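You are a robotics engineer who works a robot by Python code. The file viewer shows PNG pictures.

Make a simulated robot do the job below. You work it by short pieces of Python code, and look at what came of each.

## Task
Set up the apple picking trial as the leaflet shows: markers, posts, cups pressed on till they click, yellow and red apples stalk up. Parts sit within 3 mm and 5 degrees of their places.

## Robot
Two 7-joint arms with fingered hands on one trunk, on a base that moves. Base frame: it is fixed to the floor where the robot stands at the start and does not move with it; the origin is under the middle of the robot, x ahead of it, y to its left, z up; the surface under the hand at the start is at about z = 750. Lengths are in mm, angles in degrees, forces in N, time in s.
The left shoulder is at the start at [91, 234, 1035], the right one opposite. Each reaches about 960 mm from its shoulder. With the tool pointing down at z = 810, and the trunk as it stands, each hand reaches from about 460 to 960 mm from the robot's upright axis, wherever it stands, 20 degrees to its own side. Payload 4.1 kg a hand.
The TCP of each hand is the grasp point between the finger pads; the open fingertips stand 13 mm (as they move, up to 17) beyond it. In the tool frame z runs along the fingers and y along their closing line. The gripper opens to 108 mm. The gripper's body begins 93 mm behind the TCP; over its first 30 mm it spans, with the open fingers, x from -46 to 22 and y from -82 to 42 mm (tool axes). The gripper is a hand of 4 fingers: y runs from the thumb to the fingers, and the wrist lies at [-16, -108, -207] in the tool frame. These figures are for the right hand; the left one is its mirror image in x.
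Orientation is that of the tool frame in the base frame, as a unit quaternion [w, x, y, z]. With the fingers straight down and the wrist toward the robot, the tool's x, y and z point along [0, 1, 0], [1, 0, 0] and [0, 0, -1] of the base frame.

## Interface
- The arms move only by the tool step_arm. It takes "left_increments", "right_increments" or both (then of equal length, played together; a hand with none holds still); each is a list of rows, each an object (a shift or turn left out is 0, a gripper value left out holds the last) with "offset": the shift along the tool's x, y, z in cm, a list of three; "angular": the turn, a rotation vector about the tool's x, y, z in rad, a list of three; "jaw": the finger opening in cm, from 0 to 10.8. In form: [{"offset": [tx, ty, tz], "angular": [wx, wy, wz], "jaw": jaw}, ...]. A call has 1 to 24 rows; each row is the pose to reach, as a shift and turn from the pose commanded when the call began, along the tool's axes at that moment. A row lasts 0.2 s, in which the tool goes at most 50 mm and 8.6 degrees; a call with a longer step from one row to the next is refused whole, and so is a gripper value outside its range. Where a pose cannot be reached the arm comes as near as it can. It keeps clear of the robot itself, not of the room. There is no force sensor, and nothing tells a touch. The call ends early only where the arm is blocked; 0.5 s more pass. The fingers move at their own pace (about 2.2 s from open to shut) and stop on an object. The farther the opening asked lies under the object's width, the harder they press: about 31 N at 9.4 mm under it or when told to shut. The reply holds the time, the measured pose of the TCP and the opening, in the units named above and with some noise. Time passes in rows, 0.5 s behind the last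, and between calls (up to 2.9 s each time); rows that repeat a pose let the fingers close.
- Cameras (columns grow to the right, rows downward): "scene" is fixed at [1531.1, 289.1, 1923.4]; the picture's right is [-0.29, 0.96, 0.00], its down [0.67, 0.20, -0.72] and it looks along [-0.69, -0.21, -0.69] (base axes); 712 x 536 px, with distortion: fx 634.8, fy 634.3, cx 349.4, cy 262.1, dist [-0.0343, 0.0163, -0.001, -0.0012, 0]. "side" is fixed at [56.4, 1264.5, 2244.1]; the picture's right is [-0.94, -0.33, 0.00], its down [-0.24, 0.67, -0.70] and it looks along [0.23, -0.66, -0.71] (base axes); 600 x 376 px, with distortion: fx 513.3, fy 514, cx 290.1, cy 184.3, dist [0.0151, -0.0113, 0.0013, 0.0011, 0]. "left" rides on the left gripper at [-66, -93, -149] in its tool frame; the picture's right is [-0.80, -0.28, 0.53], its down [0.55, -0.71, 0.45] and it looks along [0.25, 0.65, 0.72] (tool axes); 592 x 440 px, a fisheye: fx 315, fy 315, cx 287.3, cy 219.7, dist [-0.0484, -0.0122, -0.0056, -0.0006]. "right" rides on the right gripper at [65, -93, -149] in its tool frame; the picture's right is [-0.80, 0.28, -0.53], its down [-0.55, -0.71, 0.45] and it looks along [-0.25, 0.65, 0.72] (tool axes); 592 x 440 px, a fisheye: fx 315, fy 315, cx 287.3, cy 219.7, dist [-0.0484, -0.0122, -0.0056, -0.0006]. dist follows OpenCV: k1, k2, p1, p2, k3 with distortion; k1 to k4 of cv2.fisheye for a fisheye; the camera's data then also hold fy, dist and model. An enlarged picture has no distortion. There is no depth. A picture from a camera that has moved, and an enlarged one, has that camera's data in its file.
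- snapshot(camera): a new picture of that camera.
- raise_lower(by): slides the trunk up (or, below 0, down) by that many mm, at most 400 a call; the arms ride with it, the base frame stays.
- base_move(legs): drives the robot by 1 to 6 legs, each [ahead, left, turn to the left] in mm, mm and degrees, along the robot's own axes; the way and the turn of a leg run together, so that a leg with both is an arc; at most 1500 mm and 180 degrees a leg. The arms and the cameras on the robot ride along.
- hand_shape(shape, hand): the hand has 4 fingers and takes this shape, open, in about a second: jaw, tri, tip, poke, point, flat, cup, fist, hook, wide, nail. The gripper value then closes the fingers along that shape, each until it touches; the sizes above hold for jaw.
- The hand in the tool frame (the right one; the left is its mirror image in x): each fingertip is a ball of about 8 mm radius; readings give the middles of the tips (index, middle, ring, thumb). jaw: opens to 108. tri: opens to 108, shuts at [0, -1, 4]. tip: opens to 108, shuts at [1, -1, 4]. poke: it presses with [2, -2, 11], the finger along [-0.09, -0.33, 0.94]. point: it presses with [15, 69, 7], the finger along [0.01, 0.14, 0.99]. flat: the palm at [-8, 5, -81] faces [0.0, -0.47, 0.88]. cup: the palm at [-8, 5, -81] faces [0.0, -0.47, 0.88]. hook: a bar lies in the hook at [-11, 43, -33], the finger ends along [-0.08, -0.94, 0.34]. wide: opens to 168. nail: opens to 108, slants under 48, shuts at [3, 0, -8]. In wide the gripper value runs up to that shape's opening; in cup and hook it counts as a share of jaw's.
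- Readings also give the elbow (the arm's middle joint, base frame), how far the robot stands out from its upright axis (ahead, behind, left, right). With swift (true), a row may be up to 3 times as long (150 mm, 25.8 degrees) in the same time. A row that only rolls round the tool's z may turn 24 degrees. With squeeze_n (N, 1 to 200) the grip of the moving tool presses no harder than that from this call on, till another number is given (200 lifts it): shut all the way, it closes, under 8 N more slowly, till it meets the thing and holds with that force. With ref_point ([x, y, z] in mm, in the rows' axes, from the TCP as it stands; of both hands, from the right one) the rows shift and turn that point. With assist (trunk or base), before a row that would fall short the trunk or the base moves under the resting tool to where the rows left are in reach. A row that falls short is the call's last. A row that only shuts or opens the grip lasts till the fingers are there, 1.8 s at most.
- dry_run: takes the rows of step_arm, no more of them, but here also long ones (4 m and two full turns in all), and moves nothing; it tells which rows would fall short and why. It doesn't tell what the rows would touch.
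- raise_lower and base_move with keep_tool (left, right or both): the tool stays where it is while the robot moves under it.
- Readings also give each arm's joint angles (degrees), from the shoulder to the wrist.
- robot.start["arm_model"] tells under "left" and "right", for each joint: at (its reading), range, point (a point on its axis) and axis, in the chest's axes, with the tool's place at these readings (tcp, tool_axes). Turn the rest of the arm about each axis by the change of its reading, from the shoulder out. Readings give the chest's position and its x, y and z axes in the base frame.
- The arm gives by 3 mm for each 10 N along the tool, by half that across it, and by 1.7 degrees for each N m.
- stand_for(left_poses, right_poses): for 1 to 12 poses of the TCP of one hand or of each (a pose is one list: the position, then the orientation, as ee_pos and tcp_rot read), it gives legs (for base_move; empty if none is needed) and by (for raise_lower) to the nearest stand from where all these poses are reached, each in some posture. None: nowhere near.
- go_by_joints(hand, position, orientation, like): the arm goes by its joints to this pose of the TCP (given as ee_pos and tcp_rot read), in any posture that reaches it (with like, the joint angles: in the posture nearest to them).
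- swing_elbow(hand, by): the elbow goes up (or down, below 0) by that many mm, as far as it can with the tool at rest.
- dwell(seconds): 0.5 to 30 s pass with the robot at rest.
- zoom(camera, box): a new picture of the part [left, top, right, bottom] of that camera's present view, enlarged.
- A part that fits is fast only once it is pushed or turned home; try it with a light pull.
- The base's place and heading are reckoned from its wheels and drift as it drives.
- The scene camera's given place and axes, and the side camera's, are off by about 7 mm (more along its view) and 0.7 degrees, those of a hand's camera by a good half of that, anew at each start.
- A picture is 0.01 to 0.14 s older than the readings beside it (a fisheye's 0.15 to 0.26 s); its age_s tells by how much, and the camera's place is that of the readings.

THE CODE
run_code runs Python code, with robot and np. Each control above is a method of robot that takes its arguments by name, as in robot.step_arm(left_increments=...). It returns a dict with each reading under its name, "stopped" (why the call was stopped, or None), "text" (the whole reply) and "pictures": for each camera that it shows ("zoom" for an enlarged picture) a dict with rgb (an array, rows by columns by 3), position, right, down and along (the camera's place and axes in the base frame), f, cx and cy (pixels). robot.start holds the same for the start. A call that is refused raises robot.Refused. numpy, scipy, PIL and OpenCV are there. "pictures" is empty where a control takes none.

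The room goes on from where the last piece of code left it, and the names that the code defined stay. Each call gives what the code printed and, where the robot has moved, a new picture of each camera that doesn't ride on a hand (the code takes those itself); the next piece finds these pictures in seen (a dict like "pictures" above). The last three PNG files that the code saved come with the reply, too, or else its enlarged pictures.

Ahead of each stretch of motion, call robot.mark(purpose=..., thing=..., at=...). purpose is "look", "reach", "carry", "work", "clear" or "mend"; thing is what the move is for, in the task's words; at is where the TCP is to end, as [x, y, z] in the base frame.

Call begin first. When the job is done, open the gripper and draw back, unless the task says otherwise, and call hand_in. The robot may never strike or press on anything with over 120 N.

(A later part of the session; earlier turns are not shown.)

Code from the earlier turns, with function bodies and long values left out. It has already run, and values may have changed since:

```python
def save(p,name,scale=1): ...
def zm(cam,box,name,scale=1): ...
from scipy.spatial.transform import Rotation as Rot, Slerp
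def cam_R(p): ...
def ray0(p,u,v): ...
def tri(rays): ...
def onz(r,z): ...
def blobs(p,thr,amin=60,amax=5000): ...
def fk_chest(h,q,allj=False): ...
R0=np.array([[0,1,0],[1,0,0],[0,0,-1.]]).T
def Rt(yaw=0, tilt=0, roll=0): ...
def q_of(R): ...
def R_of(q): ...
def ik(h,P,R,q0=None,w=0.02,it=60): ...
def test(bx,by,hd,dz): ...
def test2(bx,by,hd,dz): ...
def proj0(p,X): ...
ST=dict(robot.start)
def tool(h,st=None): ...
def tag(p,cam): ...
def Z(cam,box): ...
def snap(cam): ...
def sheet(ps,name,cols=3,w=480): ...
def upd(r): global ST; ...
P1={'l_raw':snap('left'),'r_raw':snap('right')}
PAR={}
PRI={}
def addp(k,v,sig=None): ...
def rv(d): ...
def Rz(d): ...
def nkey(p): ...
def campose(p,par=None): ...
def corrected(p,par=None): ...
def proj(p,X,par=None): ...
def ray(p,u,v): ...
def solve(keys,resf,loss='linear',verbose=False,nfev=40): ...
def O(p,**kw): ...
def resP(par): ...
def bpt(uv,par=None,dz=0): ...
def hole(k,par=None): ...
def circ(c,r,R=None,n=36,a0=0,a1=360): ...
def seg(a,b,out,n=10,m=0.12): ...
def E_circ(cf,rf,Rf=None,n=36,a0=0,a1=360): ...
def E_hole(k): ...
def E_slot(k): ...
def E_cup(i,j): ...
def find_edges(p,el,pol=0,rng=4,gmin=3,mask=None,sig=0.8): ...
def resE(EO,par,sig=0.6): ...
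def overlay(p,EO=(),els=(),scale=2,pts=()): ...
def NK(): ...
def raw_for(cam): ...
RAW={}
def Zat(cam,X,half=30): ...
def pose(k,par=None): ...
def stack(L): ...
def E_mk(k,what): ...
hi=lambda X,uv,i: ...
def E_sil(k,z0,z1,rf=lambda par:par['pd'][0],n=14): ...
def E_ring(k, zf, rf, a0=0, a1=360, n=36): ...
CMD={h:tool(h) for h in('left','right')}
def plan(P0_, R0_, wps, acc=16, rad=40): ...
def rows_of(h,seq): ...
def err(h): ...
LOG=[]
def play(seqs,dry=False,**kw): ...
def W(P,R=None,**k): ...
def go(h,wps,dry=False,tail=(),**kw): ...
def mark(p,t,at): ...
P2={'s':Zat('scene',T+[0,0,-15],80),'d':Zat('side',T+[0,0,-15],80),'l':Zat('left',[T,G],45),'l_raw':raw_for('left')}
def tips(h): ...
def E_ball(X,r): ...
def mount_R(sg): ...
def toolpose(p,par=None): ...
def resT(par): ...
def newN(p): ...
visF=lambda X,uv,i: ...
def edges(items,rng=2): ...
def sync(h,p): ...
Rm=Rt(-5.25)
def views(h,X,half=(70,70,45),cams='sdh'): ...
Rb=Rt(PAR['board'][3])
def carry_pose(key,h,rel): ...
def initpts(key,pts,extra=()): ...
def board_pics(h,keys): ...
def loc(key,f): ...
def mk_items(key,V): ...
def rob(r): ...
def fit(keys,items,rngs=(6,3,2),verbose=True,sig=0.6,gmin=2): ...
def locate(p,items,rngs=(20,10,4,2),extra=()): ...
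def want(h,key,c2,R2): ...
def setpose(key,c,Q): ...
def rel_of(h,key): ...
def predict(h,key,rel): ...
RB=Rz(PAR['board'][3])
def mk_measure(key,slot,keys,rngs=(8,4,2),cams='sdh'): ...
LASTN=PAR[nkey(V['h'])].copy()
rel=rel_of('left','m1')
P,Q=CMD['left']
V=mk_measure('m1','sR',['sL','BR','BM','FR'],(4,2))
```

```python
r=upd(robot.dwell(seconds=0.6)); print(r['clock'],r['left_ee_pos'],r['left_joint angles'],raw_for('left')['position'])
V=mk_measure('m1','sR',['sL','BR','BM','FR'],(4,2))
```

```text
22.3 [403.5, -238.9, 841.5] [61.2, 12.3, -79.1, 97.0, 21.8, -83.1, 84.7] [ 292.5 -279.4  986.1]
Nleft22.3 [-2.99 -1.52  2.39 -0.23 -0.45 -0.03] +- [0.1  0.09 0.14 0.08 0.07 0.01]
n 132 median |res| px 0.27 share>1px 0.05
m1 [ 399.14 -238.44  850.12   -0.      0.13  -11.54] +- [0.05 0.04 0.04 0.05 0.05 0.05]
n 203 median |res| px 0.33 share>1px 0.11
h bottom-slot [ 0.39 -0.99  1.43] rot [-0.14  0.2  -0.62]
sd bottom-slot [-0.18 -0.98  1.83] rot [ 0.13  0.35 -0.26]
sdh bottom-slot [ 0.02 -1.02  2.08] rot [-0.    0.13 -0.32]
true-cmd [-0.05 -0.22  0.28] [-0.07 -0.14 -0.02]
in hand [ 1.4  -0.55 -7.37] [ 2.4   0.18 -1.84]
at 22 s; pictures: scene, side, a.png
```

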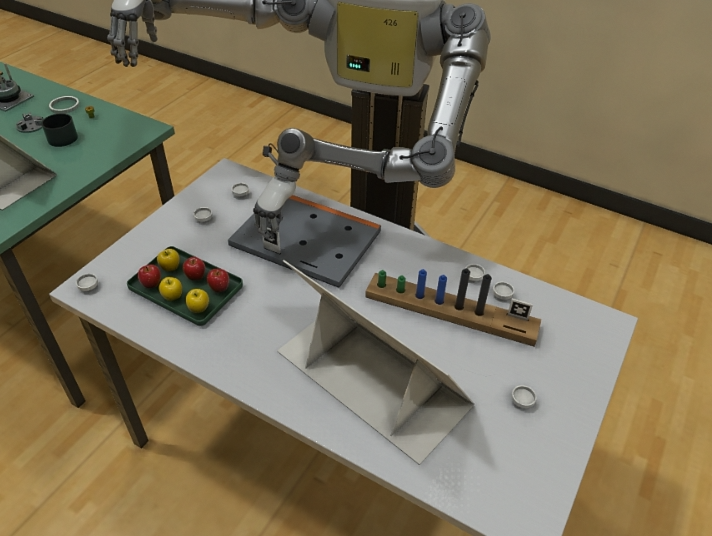

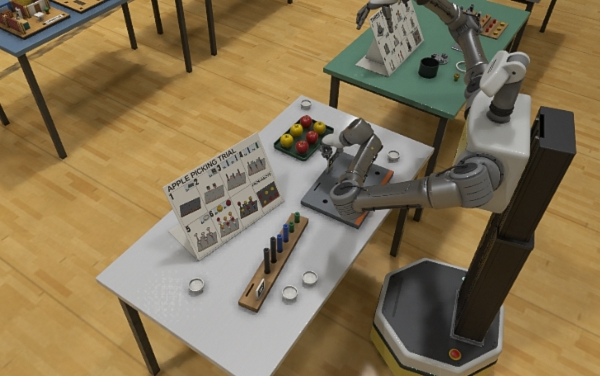

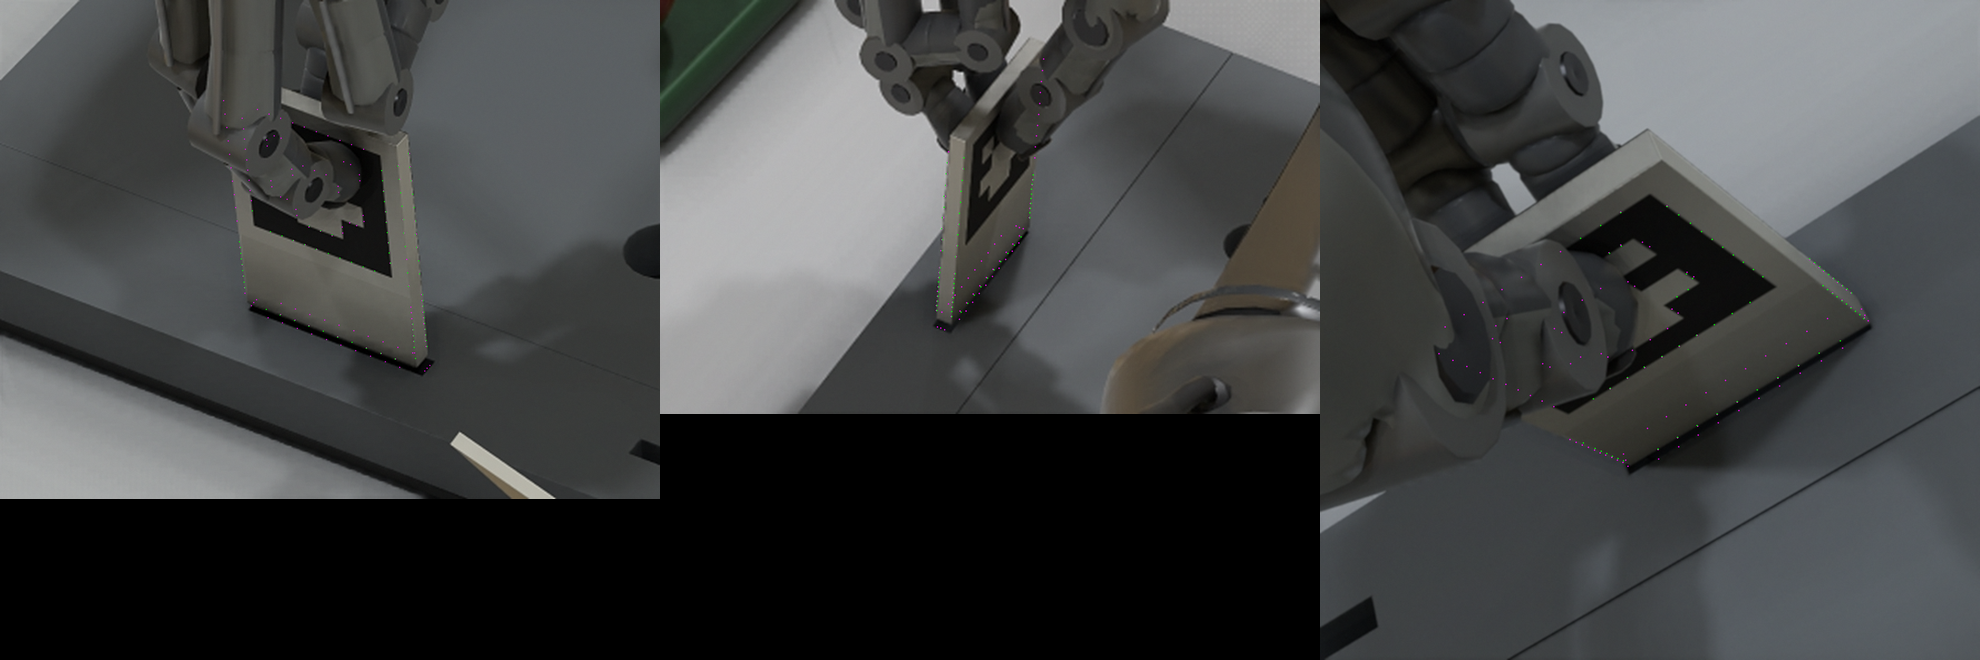

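```python
rel=rel_of('left','m1'); P,Q=CMD['left']
seq=[(P+RB@np.array(d),Q,None) for d in [(0,.7,-.4),(0,.95,-1.2),(0,.95,-2.5),(0,.95,-4),(0,.95,-6)]]
play({'left':seq}); predict('left','m1',rel); print(ST['left_fingertips'])
def mk_items(key,V):
    up=lambda X,uv,i: X[2]>PAR['board'][2]+1.0
    it=[(V['h'],E_mk(key,'pat'),1,loc(key,lambda l:l[1]<-8 or l[2]<-44)),(V['h'],E_mk(key,'low'),0,up)]
    if 's' in V: it+=[(V['s'],E_mk(key,'pat'),1,loc(key,lambda l:l[1]>16 or l[2]<-37)),(V['s'],E_mk(key,'low'),0,up),(V['s'],E_mk(key,'side'),0,loc(key,lambda l:l[1]>0))]
    if 'd' in V: it+=[(V['d'],E_mk(key,'low'),0,up),(V['d'],E_mk(key,'side'),0,loc(key,lambda l:l[1]>0))]
    return it
V=mk_measure('m1','sR',['sL','BR','BM','FR'],(16,8,4,2))
```

```text
t=23.8 left n=5 at [ 404.4 -238.5  833.7] err [ 4.58  0.59 -3.08] [0.26 0.51 0.06] grip 2.5
["left joints allow a turn about the tool's z of: [70.0, -60.0]"]
[[-8.6, 5.6, 4.0], [10.0, 5.7, 3.2], [27.2, -4.5, -71.3], [-0.5, -10.6, 3.3]]
Nleft23.8 [-4.24 -3.21  2.13 -0.27 -0.49  0.  ] +- [0.08 0.08 0.14 0.07 0.07 0.01]
n 130 median |res| px 0.23 share>1px 0.09
m1 [ 399.39 -237.95  843.3     0.2     0.33  -11.75] +- [0.06 0.04 0.05 0.06 0.07 0.06]
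n 158 median |res| px 0.26 share>1px 0.08
h bottom-slot [ 0.1  -0.38 -4.92] rot [ 0.07  0.25 -0.96]
sd bottom-slot [-0.24 -0.22 -4.85] rot [ 0.31  0.42 -0.56]
sdh bottom-slot [-0.14 -0.27 -4.74] rot [ 0.22  0.32 -0.53]
true-cmd [ 0.25 -0.47 -0.95] [0.07 0.05 0.01]
in hand [ 1.4  -0.74 -7.5 ] [ 2.58  0.28 -1.63]
at 24 s; pictures: scene, side, a.png
```

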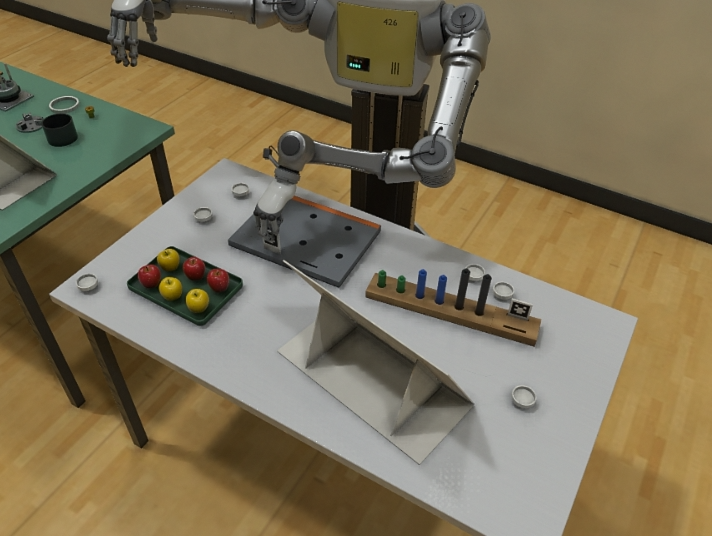

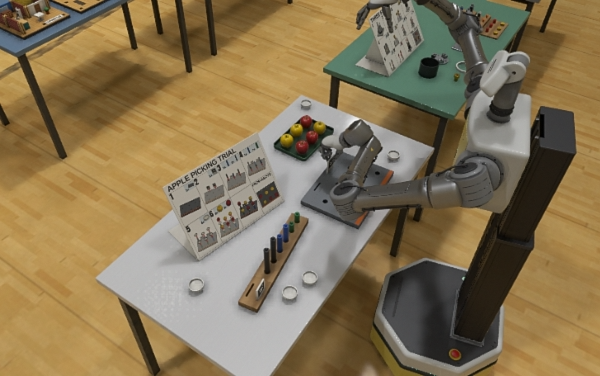

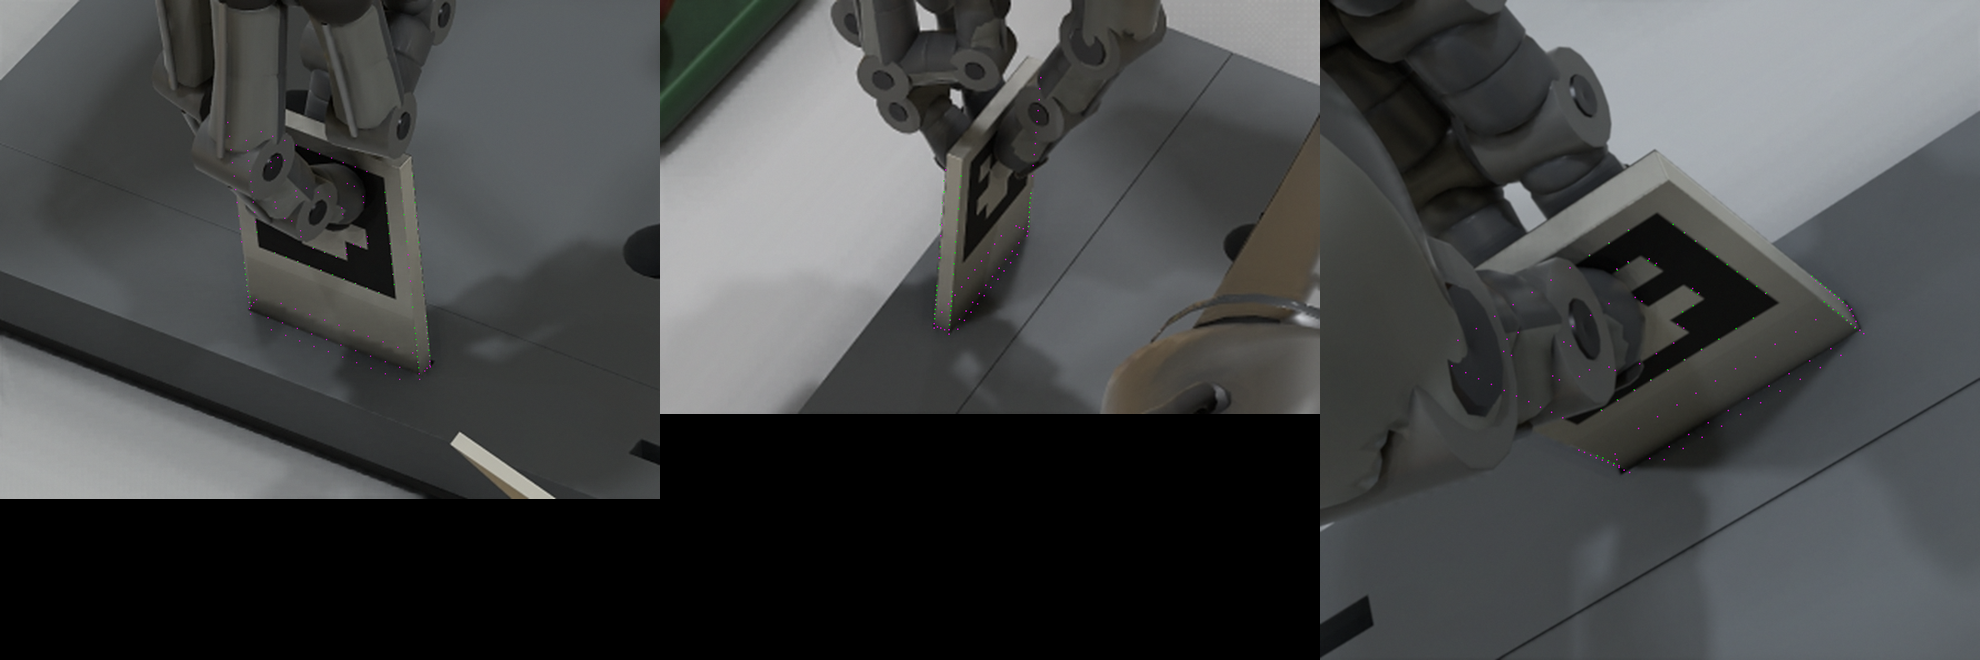

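```python
INT={'left':(CMD['left'][0]-np.array([-3.48,-0.15,2.40]),rv([0.05,0.33,0.03])@CMD['left'][1]),'right':CMD['right']}
DB={'left':[],'right':[]}
def dist(e,P,R): return np.hypot(np.linalg.norm(e[0]-P),2.0*np.degrees(Rot.from_matrix(e[1].T@R).magnitude()))
def offs(h,P,R):
    if not DB[h]: return np.zeros(3),np.zeros(3)
    w=np.array([1/(dist(e,P,R)+0.5)**4 for e in DB[h]]); w/=w.sum()
    return sum(a*e[2] for a,e in zip(w,DB[h])),sum(a*e[3] for a,e in zip(w,DB[h]))
def learn(h,P,R):
    DB[h]=[e for e in DB[h] if dist(e,P,R)>70]+[(P.copy(),R.copy(),P-INT[h][0],np.degrees(Rot.from_matrix(R@INT[h][1].T).as_rotvec()))]; CMD[h]=(P.copy(),R.copy())
def sync(h,p):
    P,R=toolpose(p); print('true-cmd',P-CMD[h][0],np.degrees(Rot.from_matrix(R@CMD[h][1].T).as_rotvec())); learn(h,P,R)
DB['left'].append((PAR['mF'][:3]+[0,0,30],Rt(-5.3),np.zeros(3),np.zeros(3)))
learn('left',*CMD['left'])
def to_int(h,P,R):
    dP,dR=offs(h,P,R); return P-dP,rv(-dR)@R
def rows_of(h,seq):
    P,R=INT[h]; rows=[]
    for X,Q,j in seq:
        X,Q=to_int(h,X,Q); d={'offset':[float(a) for a in R.T@(X-P)/10],'angular':[float(a) for a in Rot.from_matrix(R.T@Q).as_rotvec()]}
        if j is not None: d['jaw']=float(j)
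        rows.append(d)
    return rows
def play(seqs,dry=False,**kw):
    n=max(len(s) for s in seqs.values()); seqs={h:list(s)+[s[-1]]*(n-len(s)) for h,s in seqs.items()}
    if dry:
        st=int(np.ceil(n/24)); idx=list(range(n-1,-1,-st))[::-1]
        r=robot.dry_run(**{h+'_increments':rows_of(h,[s[i] for i in idx]) for h,s in seqs.items()}); print(n,'rows;',[l for l in r['text'].split('\n') if 'fingertips at' not in l]); return r
    for a in range(0,n,24):
        r=upd(robot.step_arm(**{h+'_increments':rows_of(h,s[a:a+24]) for h,s in seqs.items()},**kw))
        for h,s in seqs.items():
            X,Q,j=s[a:a+24][-1]; INT[h]=to_int(h,X,Q); CMD[h]=(X.copy(),Q.copy()); e=err(h); LOG.append((h,X.copy(),Q.copy(),dict(r)))
            print(f"t={r['clock']} {h} n={n} at",np.array(r[h+'_ee_pos']),'err',e[0],e[1],'grip',r[h+'_grip_width'],'q',np.round(r[h+'_joint angles']).astype(int))
        extra=[l for l in r['text'].split('\n') if l.split(':')[0] not in robot.start and 'joints allow' not in l]
        if extra: print(extra)
        if r.get('stopped') or max(np.linalg.norm(err(h)[0]) for h in seqs)>14: print(r['text']); raise RuntimeError('fell short')
    return r
P,Q=CMD['left']
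go('left',[W(P+[0,0,-12.7],Q,v=5)])
Vs=Zat('scene',hole('sR')+[0,0,30],45); predict('left','m1',rel); V={'s':Vs,'d':Zat('side',hole('sR')+[0,0,30],45)}
def mk_fixed(key,V):
    up=lambda X,uv,i: X[2]>PAR['board'][2]+1.0
    return [(V['s'],E_mk(key,'pat'),1,loc(key,lambda l:l[1]>16 or l[2]<-37)),(V['s'],E_mk(key,'side'),0,loc(key,lambda l:l[1]>0)),(V['d'],E_mk(key,'side'),0,loc(key,lambda l:l[1]>0)),(V['d'],E_mk(key,'pat'),1,loc(key,lambda l:l[1]>10))]
EO=fit(['m1'],mk_fixed('m1',V),(6,3,2))
sheet([overlay(V[k],EO) for k in V],'a.png',2,700)
```

```text
t=24.9 left n=3 at [ 404.3 -236.9  822.1] err [ 4.23  2.66 -1.03] [0.1  0.4  0.06] grip 2.7 q [ 60  12 -81  95  20 -81  85]
m1 [ 399.87 -237.86  831.56    0.18    0.94  -11.61] +- [0.11 0.06 0.08 0.12 0.16 0.15]
n 80 median |res| px 0.29 share>1px 0.09
at 25 s; pictures: scene, side, a.png
```

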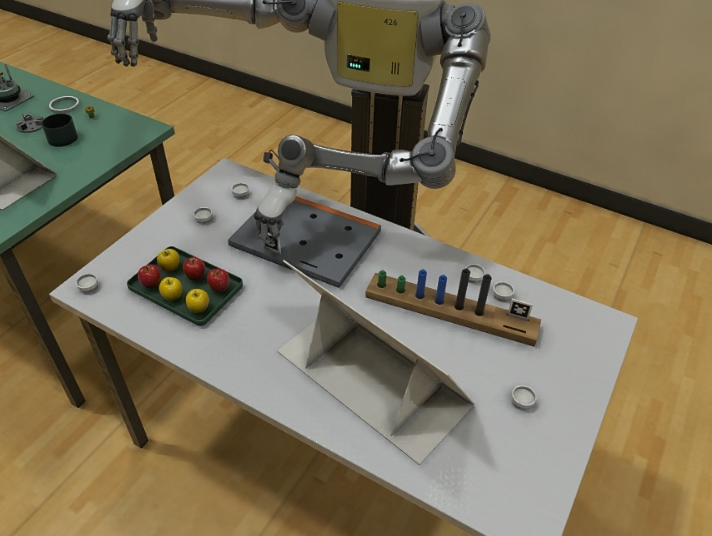

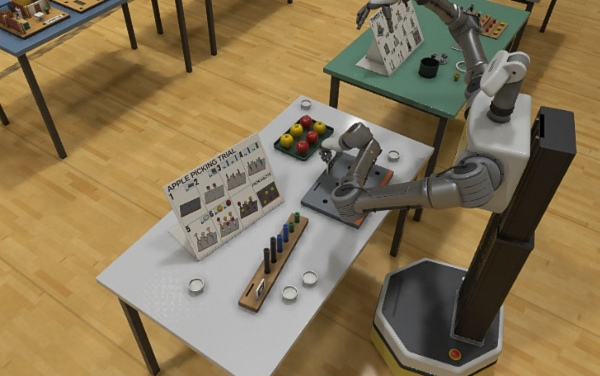

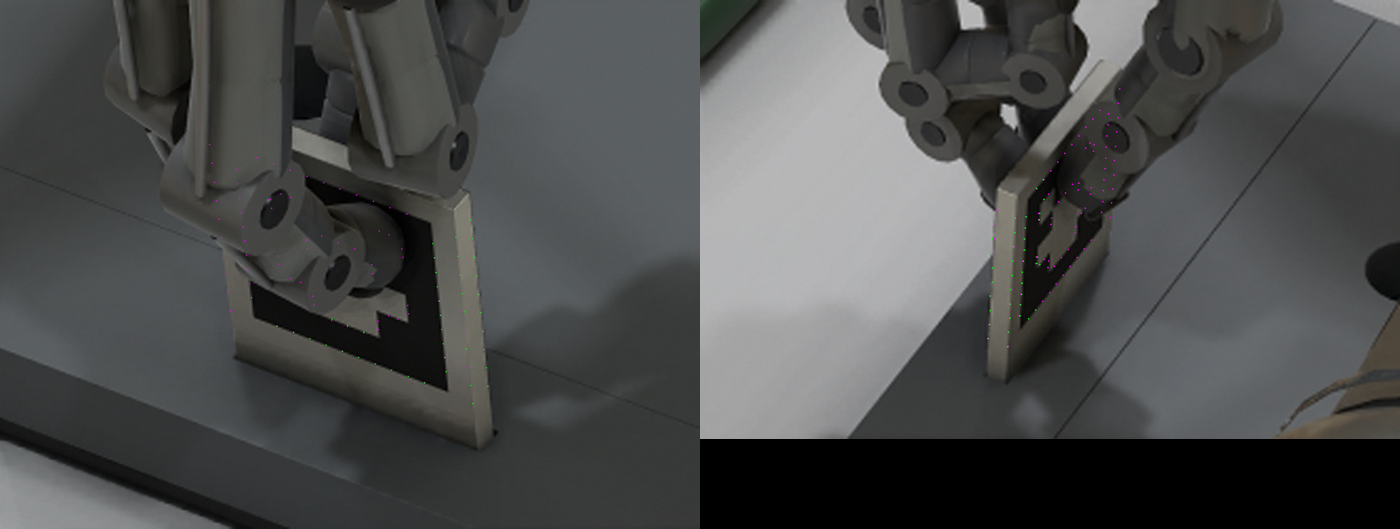

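```python
P,Q=CMD['left']
play({'left':[(P+[0,0,-1.2],Q,None)]*1})
mark('clear','marker',P+[0,0,50])
P,Q=CMD['left']
up=[(P,Q,2.0)]+plan(P,Q,[W(P+[0,0,32],v=20)])[:-1]
G=PAR['mN'][:3]+Rm@[0,0.7,0]+[0,0,-9.5]
seq=[(P,Q,2.0)]+plan(P,Q,[W(P+[0,0,75],v=30,r=45),W([440,220,965],Rt(-7),r=80),W(G+[0,-5,140],Rm,r=60),W(G+[0,0,35],v=35)])
play({'left':seq[:4]}) if False else None
mark('reach','marker',G)
play({'left':seq})
V={'s':Zat('scene',hole('sR')+[0,0,30],45),'d':Zat('side',hole('sR')+[0,0,30],45)}
EO=fit(['m1'],[(V[k],E_mk('m1',w),p) for k in V for w,p in [('pat',1),('top',0),('side',0)]],(8,4,2))
ph=Zat('left',[PAR['mN'][:3]-[0,0,20]],40); pc=Zat('left',np.r_[PAR['c5'],773],45); pc4=Zat('left',np.r_[PAR['c4'],773],45); PAR[nkey(ph)]=np.zeros(6) if nkey(ph) in PAR else None; 
if PAR[nkey(ph)] is None: del PAR[nkey(ph)]
newN(ph); PAR[nkey(ph)]=PAR['Nleft10.3'].copy()
EO+=locate(ph,[(ph,E_mk('mN','pat'),1,loc('mN',lambda l:l[1]<5)),(pc,E_cup(5,0),-1),(pc,E_cup(5,1),1)])
sync('left',ph)
sheet([overlay(p,EO) for p in [V['s'],V['d'],ph,pc]],'a.png',4,480)
```

```text
t=25.6 left n=1 at [ 404.4 -237.2  821.7] err [ 4.33  2.36 -0.23] [0.1  0.4  0.06] grip 3.6 q [ 60  12 -81  95  20 -81  85]
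t=32.2 left n=23 at [449.1 412.6 857.1] err [-0.65  2.39  0.63] [ 0.32 -0.18 -0.18] grip 20.8 q [ 35  81 -58 102  54 -35  41]
m1 [ 398.69 -237.52  831.72   -0.12    0.14  -11.69] +- [0.03 0.04 0.03 0.07 0.06 0.05]
n 239 median |res| px 0.32 share>1px 0.09
Nleft32.2 [-3.87 -0.83  0.73 -0.16 -0.11 -0.03] +- [0.16 0.18 0.2  0.18 0.09 0.07]
n 112 median |res| px 0.16 share>1px 0.04
true-cmd [-2.89  1.44  1.81] [ 0.02 -0.27 -0.26]
at 32 s; pictures: scene, side, a.png
```

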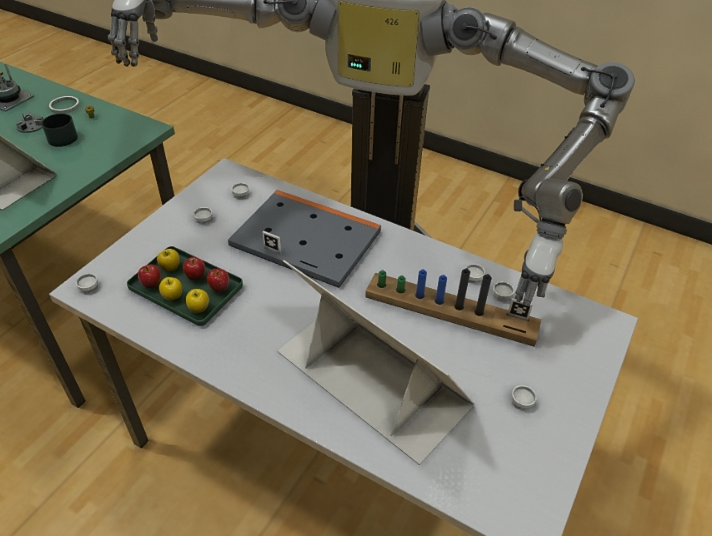

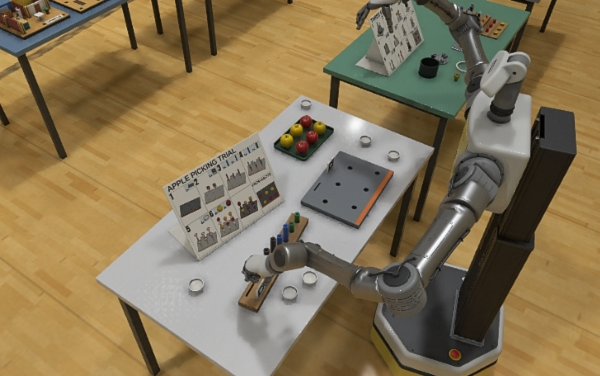

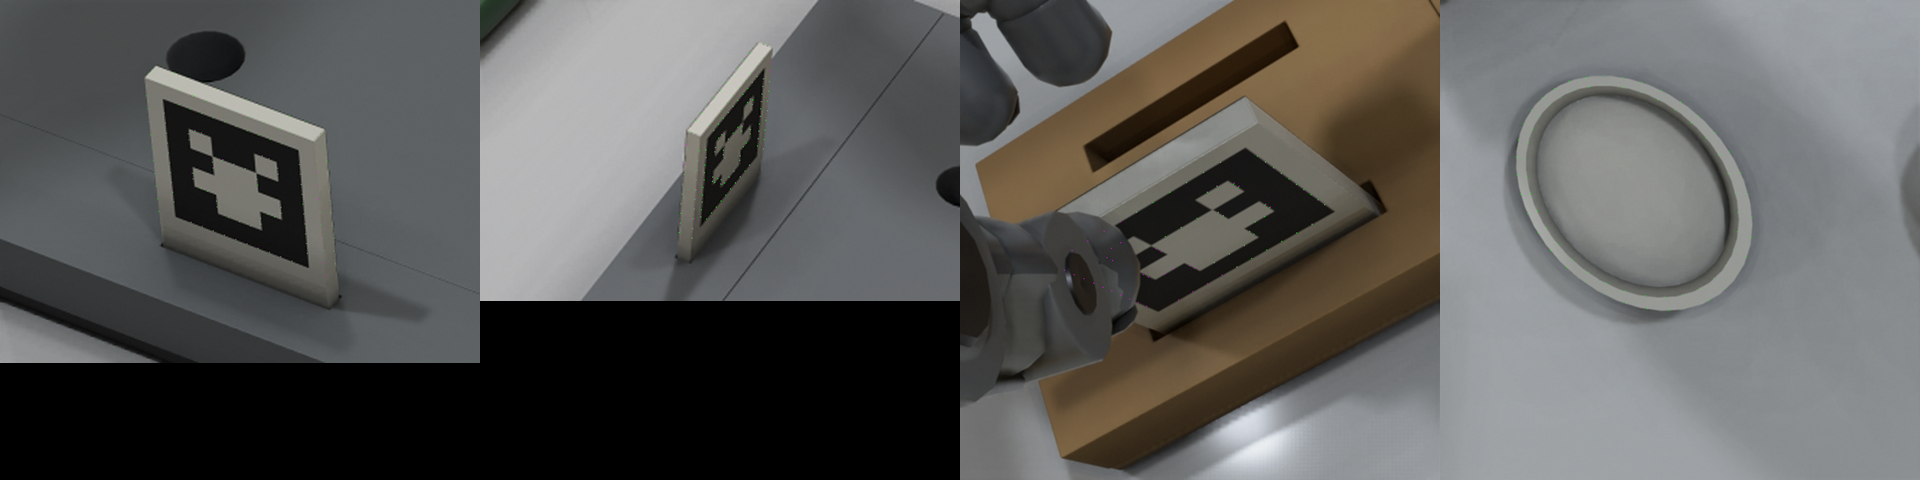

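```python
pr=Z('right',[5,200,100,350]); pr3=Z('right',[225,240,285,290])
EO=locate(pr,[(pr,E_hole(k),1) for k in ['BL','BM','BR','FM','FR']]+[(pr3,E_cup(3,0),-1),(pr3,E_cup(3,1),1)],(8,4,2))
for p in [P1['r_board'],P2['r_board'],pr]: print(p['t'],p['position'],campose(p)[0],toolpose(p)[0],p['tool'][0])
for l in LOG: print(l[3]['clock'],l[3]['robot x, y, heading'],l[3]['chest position'],l[3]['right_ee_pos'])
```

```text
Nright32.2 [-2.03 -0.91  0.39  0.09 -0.02  0.04] +- [0.78 0.33 0.28 0.04 0.08 0.01]
n 252 median |res| px 0.28 share>1px 0.0
5.3 [ 247.3 -472.5 1417.2] [ 249.04 -472.5  1419.19] [ 341.09 -536.17 1267.72] [ 340.7 -537.  1268. ]
10.3 [ 249.9 -469.7 1417.3] [ 250.33 -471.07 1420.77] [ 341.94 -535.   1269.14] [ 343.5 -533.7 1268.3]
32.2 [ 250.  -469.6 1417.3] [ 249.4  -471.8  1420.53] [ 341.23 -535.55 1268.95] [ 343.3 -532.4 1268.3]
10.3 [-180.8, -88.3, 0.4] [-177.7, -86.6, 1211.3] [343.5, -533.7, 1268.3]
13.2 [-180.8, -88.3, 0.4] [-177.6, -86.6, 1211.2] [343.5, -533.7, 1268.3]
19.2 [-180.8, -88.3, 0.4] [-176.1, -89.9, 1208.9] [343.0, -535.5, 1267.2]
19.9 [-180.8, -88.3, 0.4] [-176.0, -90.1, 1208.9] [343.1, -535.8, 1267.1]
21.0 [-180.8, -88.3, 0.4] [-176.0, -89.9, 1208.9] [343.1, -535.6, 1267.2]
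21.7 [-180.8, -88.3, 0.4] [-176.1, -90.0, 1208.9] [343.1, -535.7, 1267.2]
23.8 [-180.8, -88.3, 0.4] [-177.0, -90.4, 1209.1] [343.1, -535.6, 1267.2]
24.9 [-180.8, -88.3, 0.4] [-177.5, -90.3, 1209.2] [342.6, -535.5, 1267.4]
25.6 [-180.8, -88.3, 0.4] [-177.5, -90.2, 1209.2] [342.8, -535.4, 1267.4]
32.2 [-180.8, -88.3, 0.4] [-178.4, -88.1, 1211.9] [343.3, -532.4, 1268.3]
at 32 s; pictures: 172_zoom.png, 173_zoom.png
```

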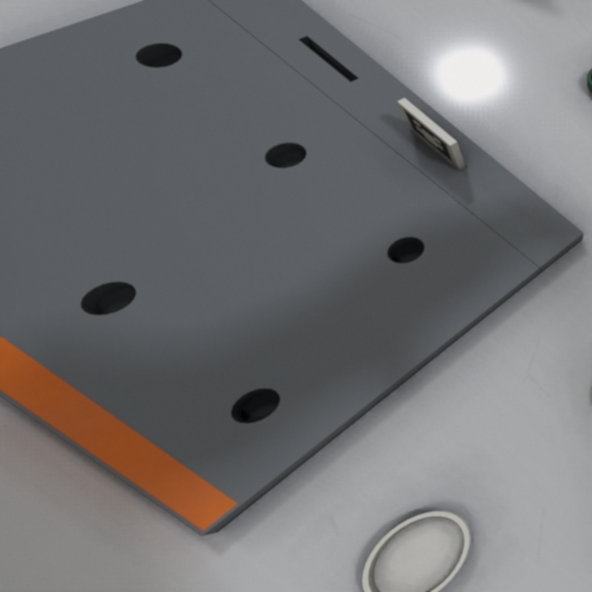

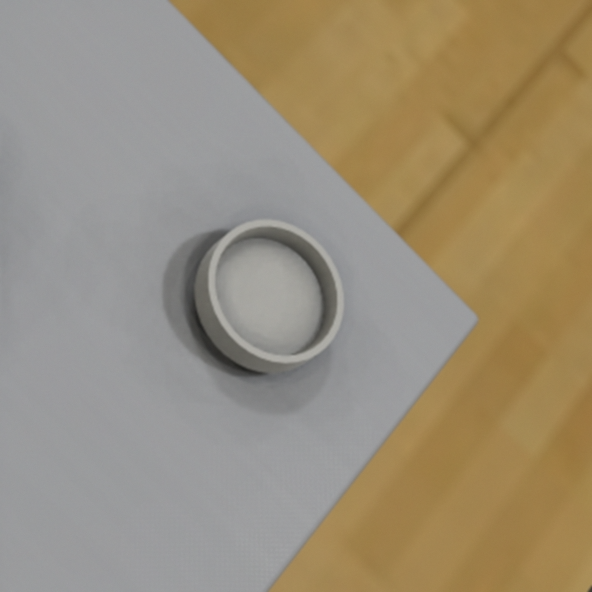

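```python
def plan(P0_,R0_,wps,acc=16,rad=40,dec=9):
    Ps=[np.array(P0_,float)]+[np.array(w['P'],float) for w in wps]; Rs=[R0_]
    for w in wps: Rs.append(w.get('R',Rs[-1]))
    n=len(wps); L=np.array([max(np.linalg.norm(Ps[i+1]-Ps[i]),np.degrees(Rot.from_matrix(Rs[i].T@Rs[i+1]).magnitude())*6.0,1e-3) for i in range(n)]); Sx=np.r_[0,np.cumsum(L)]
    s=np.linspace(0,Sx[-1],max(60,int(Sx[-1]*2))); rvs=np.array([Rot.from_matrix(R@R0_.T).as_rotvec() for R in Rs]); K=np.c_[np.array(Ps),rvs]
    Y=np.stack([np.interp(s,Sx,K[:,j]) for j in range(6)],1)
    for i in range(1,n):
        r=min(wps[i-1].get('r',rad),L[i-1]*0.5 if i>1 else L[0]*0.9,L[i]*0.5)
        if r<=0: continue
        m=np.abs(s-Sx[i])<r; t=((s[m]-Sx[i]+r)/(2*r))[:,None]; A=K[i]+(K[i-1]-K[i])*r/L[i-1]; B=K[i]+(K[i+1]-K[i])*r/L[i]
        Y[m]=(1-t)**2*A+2*t*(1-t)*K[i]+t**2*B
    si=np.clip(np.searchsorted(Sx,s,side='right')-1,0,n-1); v=np.array([wps[i].get('v',47) for i in si],float); ds=s[1]-s[0]
    v[0]=min(v[0],acc/3); v[-1]=min(v[-1],0.3)
    for i in range(1,len(s)): v[i]=min(v[i],np.sqrt(v[i-1]**2+2*acc*ds))
    for i in range(len(s)-2,-1,-1): v[i]=min(v[i],np.sqrt(v[i+1]**2+2*min(acc,dec*(0.35+(Sx[-1]-s[i])/15))*ds))
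    T=np.r_[0,np.cumsum(ds/(0.5*(v[1:]+v[:-1])))]; N=max(1,int(np.ceil(T[-1]-0.05))); out=[]
    for k in range(1,N+1):
        sk=np.interp(T[-1]*k/N,T,s); y=np.array([np.interp(sk,s,Y[:,j]) for j in range(6)]); i=min(n-1,max(0,int(np.searchsorted(Sx,sk-1e-6))-1))
        out.append((y[:3],Rot.from_rotvec(y[3:]).as_matrix()@R0_,wps[i].get('jaw')))
    return out
G=PAR['mN'][:3]+Rm@[0,1.0,0]+[0,0,-10.5]
mark('reach','marker',G)
go('left',[W(G+[0,0,20],Rm,v=14,r=8),W(G,v=12)],tail=[0],squeeze_n=15); print(ST['left_fingertips'])
P,R=CMD['left']
Tg=hole('sL')+Rb@[0,1.0,0]+[0,0,73-9+9]
wps=[W(P+[0,0,26],v=14,r=0),W(P+[0,0,180],r=70),W([445,240,1003],Rt(-8),r=80),W(Tg+[0,10,70],Rb,r=50),W(Tg,v=30)]
mark('carry','marker',Tg+[0,0,-25])
go('left',wps); print(ST['left_fingertips'])
addp('m2',PAR['m1']); predict('left','m2',(np.array([0,-1,-9.]),rv([2,0,-1])@R0.T))
V=views('left',[hole('sL'),hole('sL')+[0,0,60]],(45,45,38))
els=[E_mk('m2','top'),E_mk('m2','pat'),E_mk('m2','low'),E_slot('sL')]
sheet([overlay(V[k],els=els) for k in 'sdh'],'a.png',3,660)
```

```text
t=35.2 left n=6 at [453.  410.8 819.1] err [ 2.95  0.62 -1.37] [0.1  0.4  0.31] grip 3.5 q [ 33  77 -58  98  51 -34  41]
[[-9.0, 8.4, 4.3], [9.8, 7.8, 3.2], [27.2, -6.9, -64.3], [-0.5, -7.3, 3.1]]
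t=41.1 left n=23 at [ 425.3 -128.8  847.7] err [ 3.75  0.93 -0.34] [ 0.19  0.31 -0.14] grip 1.9 q [ 59  27 -77 107  25 -81  82]
[[-10.1, 7.6, 3.8], [9.5, 8.1, 3.2], [26.9, -4.1, -71.0], [-0.5, -7.3, 3.1]]
at 41 s; pictures: scene, side, a.png
```

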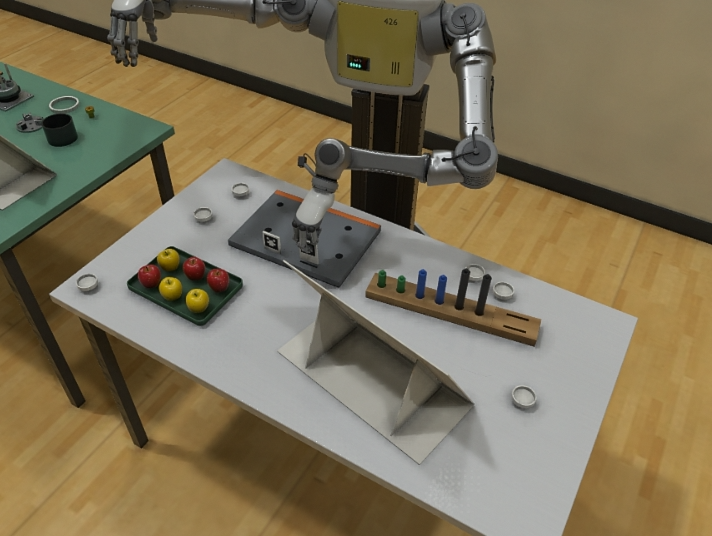

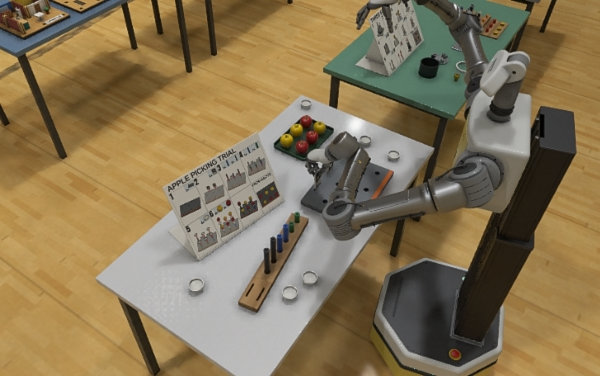

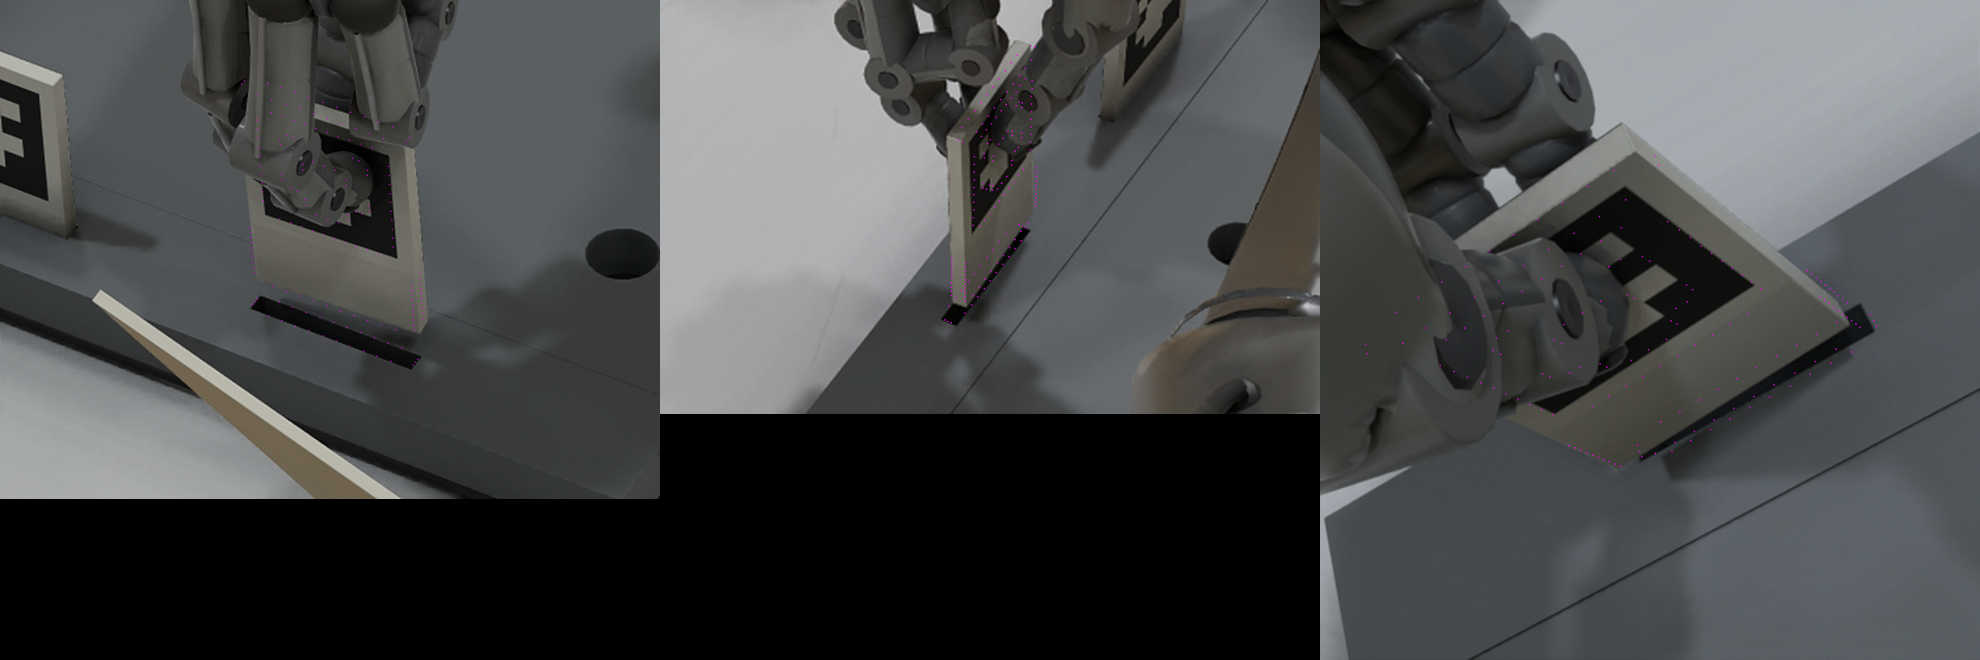

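```python
def mk_measure(key,slot,keys,rngs=(8,4,2),cams='sdh'):
    V=views('left',[hole(slot),hole(slot)+[0,0,55]],(42,42,36),cams)
    bp=board_pics('left',keys); pk=nkey(V['h']); PAR[pk]=LASTN.copy()
    locate(V['h'],bp,(30,14,6,3)); LASTN[:]=PAR[pk]
    fit([key],[it for it in mk_items(key,V) if it[0] is not V['h']],rngs,verbose=False)
    EO=fit([key],mk_items(key,V),(8,4,2)); keep=PAR[key].copy()
    for sub in ['h','sd','sdh']:
        its=[it for it in mk_items(key,V) if any(k in V and it[0] is V[k] for k in sub)]
        fit([key],its,(2,),verbose=False); c,R=pose(key); print(sub,'bottom-slot',RB.T@(c-R[:,2]*PAR['mkd'][4]-hole(slot)),'rot',PAR[key][3:]-[0,0,PAR['board'][3]]); PAR[key]=keep.copy()
    sync('left',V['h']); rel=rel_of('left',key); print('in hand',rel[0],np.degrees(Rot.from_matrix(rel[1]@R0).as_rotvec()))
    sheet([overlay(V[k],EO,[E_slot(slot)]) for k in V],'a.png',3,660)
    return V
V=mk_measure('m2','sL',['BL','BR','BM','FM','FR'],(10,6,3))
```

```text
Traceback (most recent call last):
  File "code36", line 4, in mk_measure
    bp=board_pics('left',keys); pk=nkey(V['h']); PAR[pk]=LASTN.copy()
  File "code25", line 12, in board_pics
    p=Zat(h,hole(k),35); out.append((p,E_slot(k) if k[0]=='s' else E_hole(k),1))
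  File "code17", line 23, in Zat
    return Z(cam,b)
  File "code12", line 19, in Z
    def Z(cam,box): return tag(robot.zoom(camera=cam,box=[int(round(b)) for b in box])['pictures']['zoom'],cam)
                               ~~~~~~~~~~^^^^^^^^^^^^^^^^^^^^^^^^^^^^^^^^^^^^^^^^^^^^^
Refused: 600 is not a number from 0 to 592
at 41 s; pictures: 185_zoom.png, 186_zoom.png, 187_zoom.png
```

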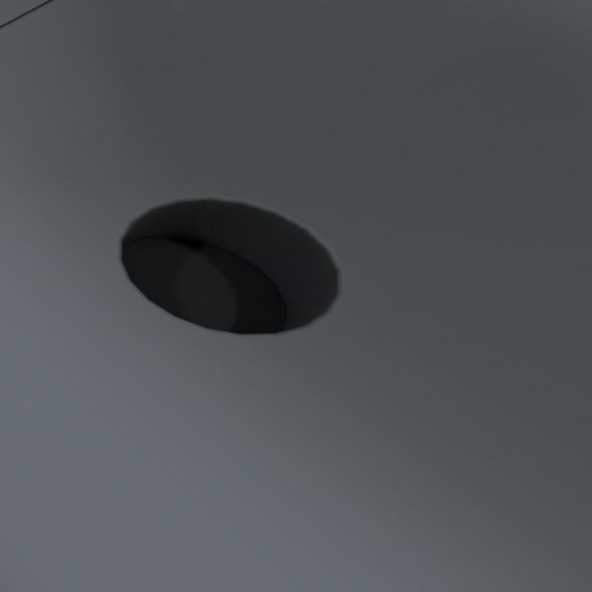

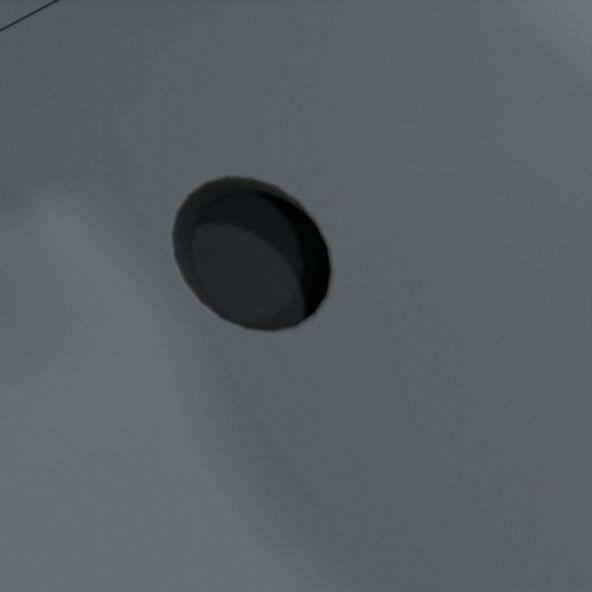

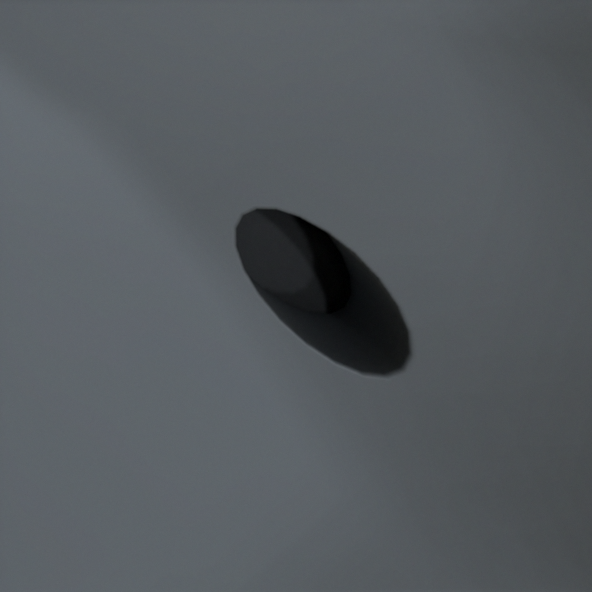

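```python
def inview(h,X,m=12):
    q=corrected(raw_for(h)); uv=proj0(q,X)[0]; d=np.array(X)-q['position']; ang=np.degrees(np.arccos(d@q['along']/np.linalg.norm(d)))
    return m<uv[0]<592-m and m<uv[1]<440-m and ang<62
def board_pics(h,keys):
    out=[]
    for k in keys:
        if not inview(h,hole(k)): continue
        p=Zat(h,hole(k),35); out.append((p,E_slot(k) if k[0]=='s' else E_hole(k),1))
    return out
V=mk_measure('m2','sL',['BL','BR','BM','FM','FR'],(10,6,3))
```

```text
Nleft41.1 [-1.97 -0.94  1.39  0.11  0.08 -0.02] +- [0.42 0.11 0.4  0.07 0.33 0.01]
n 108 median |res| px 0.34 share>1px 0.03
m2 [ 423.63 -128.59  858.37    0.33    4.46   -8.27] +- [0.05 0.05 0.04 0.06 0.05 0.06]
n 198 median |res| px 0.42 share>1px 0.16
h bottom-slot [-3.01  0.56 10.95] rot [0.49 4.57 2.48]
sd bottom-slot [-2.9   0.98 10.36] rot [0.52 4.23 2.73]
sdh bottom-slot [-2.83  0.83 10.55] rot [0.32 4.47 2.94]
true-cmd [ 0.72 -0.49 -0.94] [ 0.24  0.52 -0.06]
in hand [  1.9    0.91 -11.27] [ 3.91 -0.58 -3.  ]
at 41 s; pictures: a.png
```

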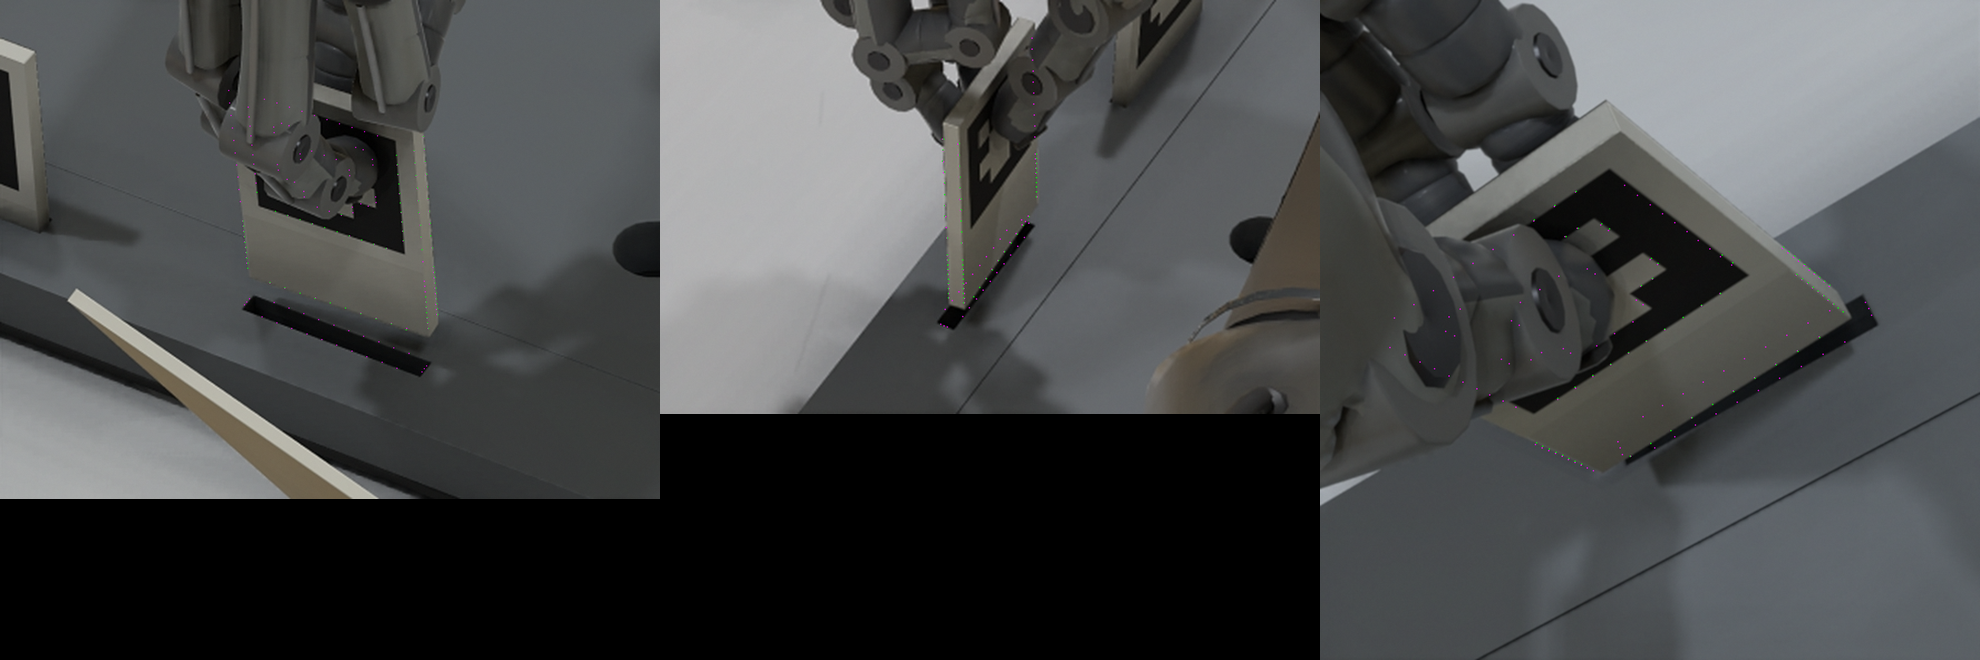

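```python
rel=rel_of('left','m2')
P,Q=want('left','m2',hole('sL')+[0,0,73+2.5],RB)
go('left',[W(P,Q,v=10)],tail=[None]); predict('left','m2',rel)
V=mk_measure('m2','sL',['BL','BR','BM','FM','FR'],(8,4))
```

```text
t=42.8 left n=6 at [ 422.6 -129.3  839. ] err [ 2.61  1.91 -0.22] [ 0.04 -0.03  0.16] grip 2.2 q [ 57  28 -79 108  19 -78  82]
Nleft42.8 [-3.91 -1.76  0.73  0.05  0.01  0.  ] +- [0.33 0.09 0.32 0.07 0.29 0.01]
n 108 median |res| px 0.37 share>1px 0.06
m2 [ 419.84 -129.42  850.94   -0.75   -0.14  -11.26] +- [0.05 0.04 0.04 0.05 0.05 0.06]
n 202 median |res| px 0.29 share>1px 0.12
h bottom-slot [-0.76 -1.17  3.59] rot [-0.52 -0.13 -0.43]
sd bottom-slot [-0.37 -0.86  2.71] rot [-0.71 -0.37 -0.23]
sdh bottom-slot [-0.38 -0.92  2.9 ] rot [-0.75 -0.14 -0.04]
true-cmd [-0.76  0.12  0.55] [0.01 0.   0.1 ]
in hand [  1.91   0.94 -11.11] [ 3.61 -1.29 -2.89]
at 43 s; pictures: scene, side, a.png
```

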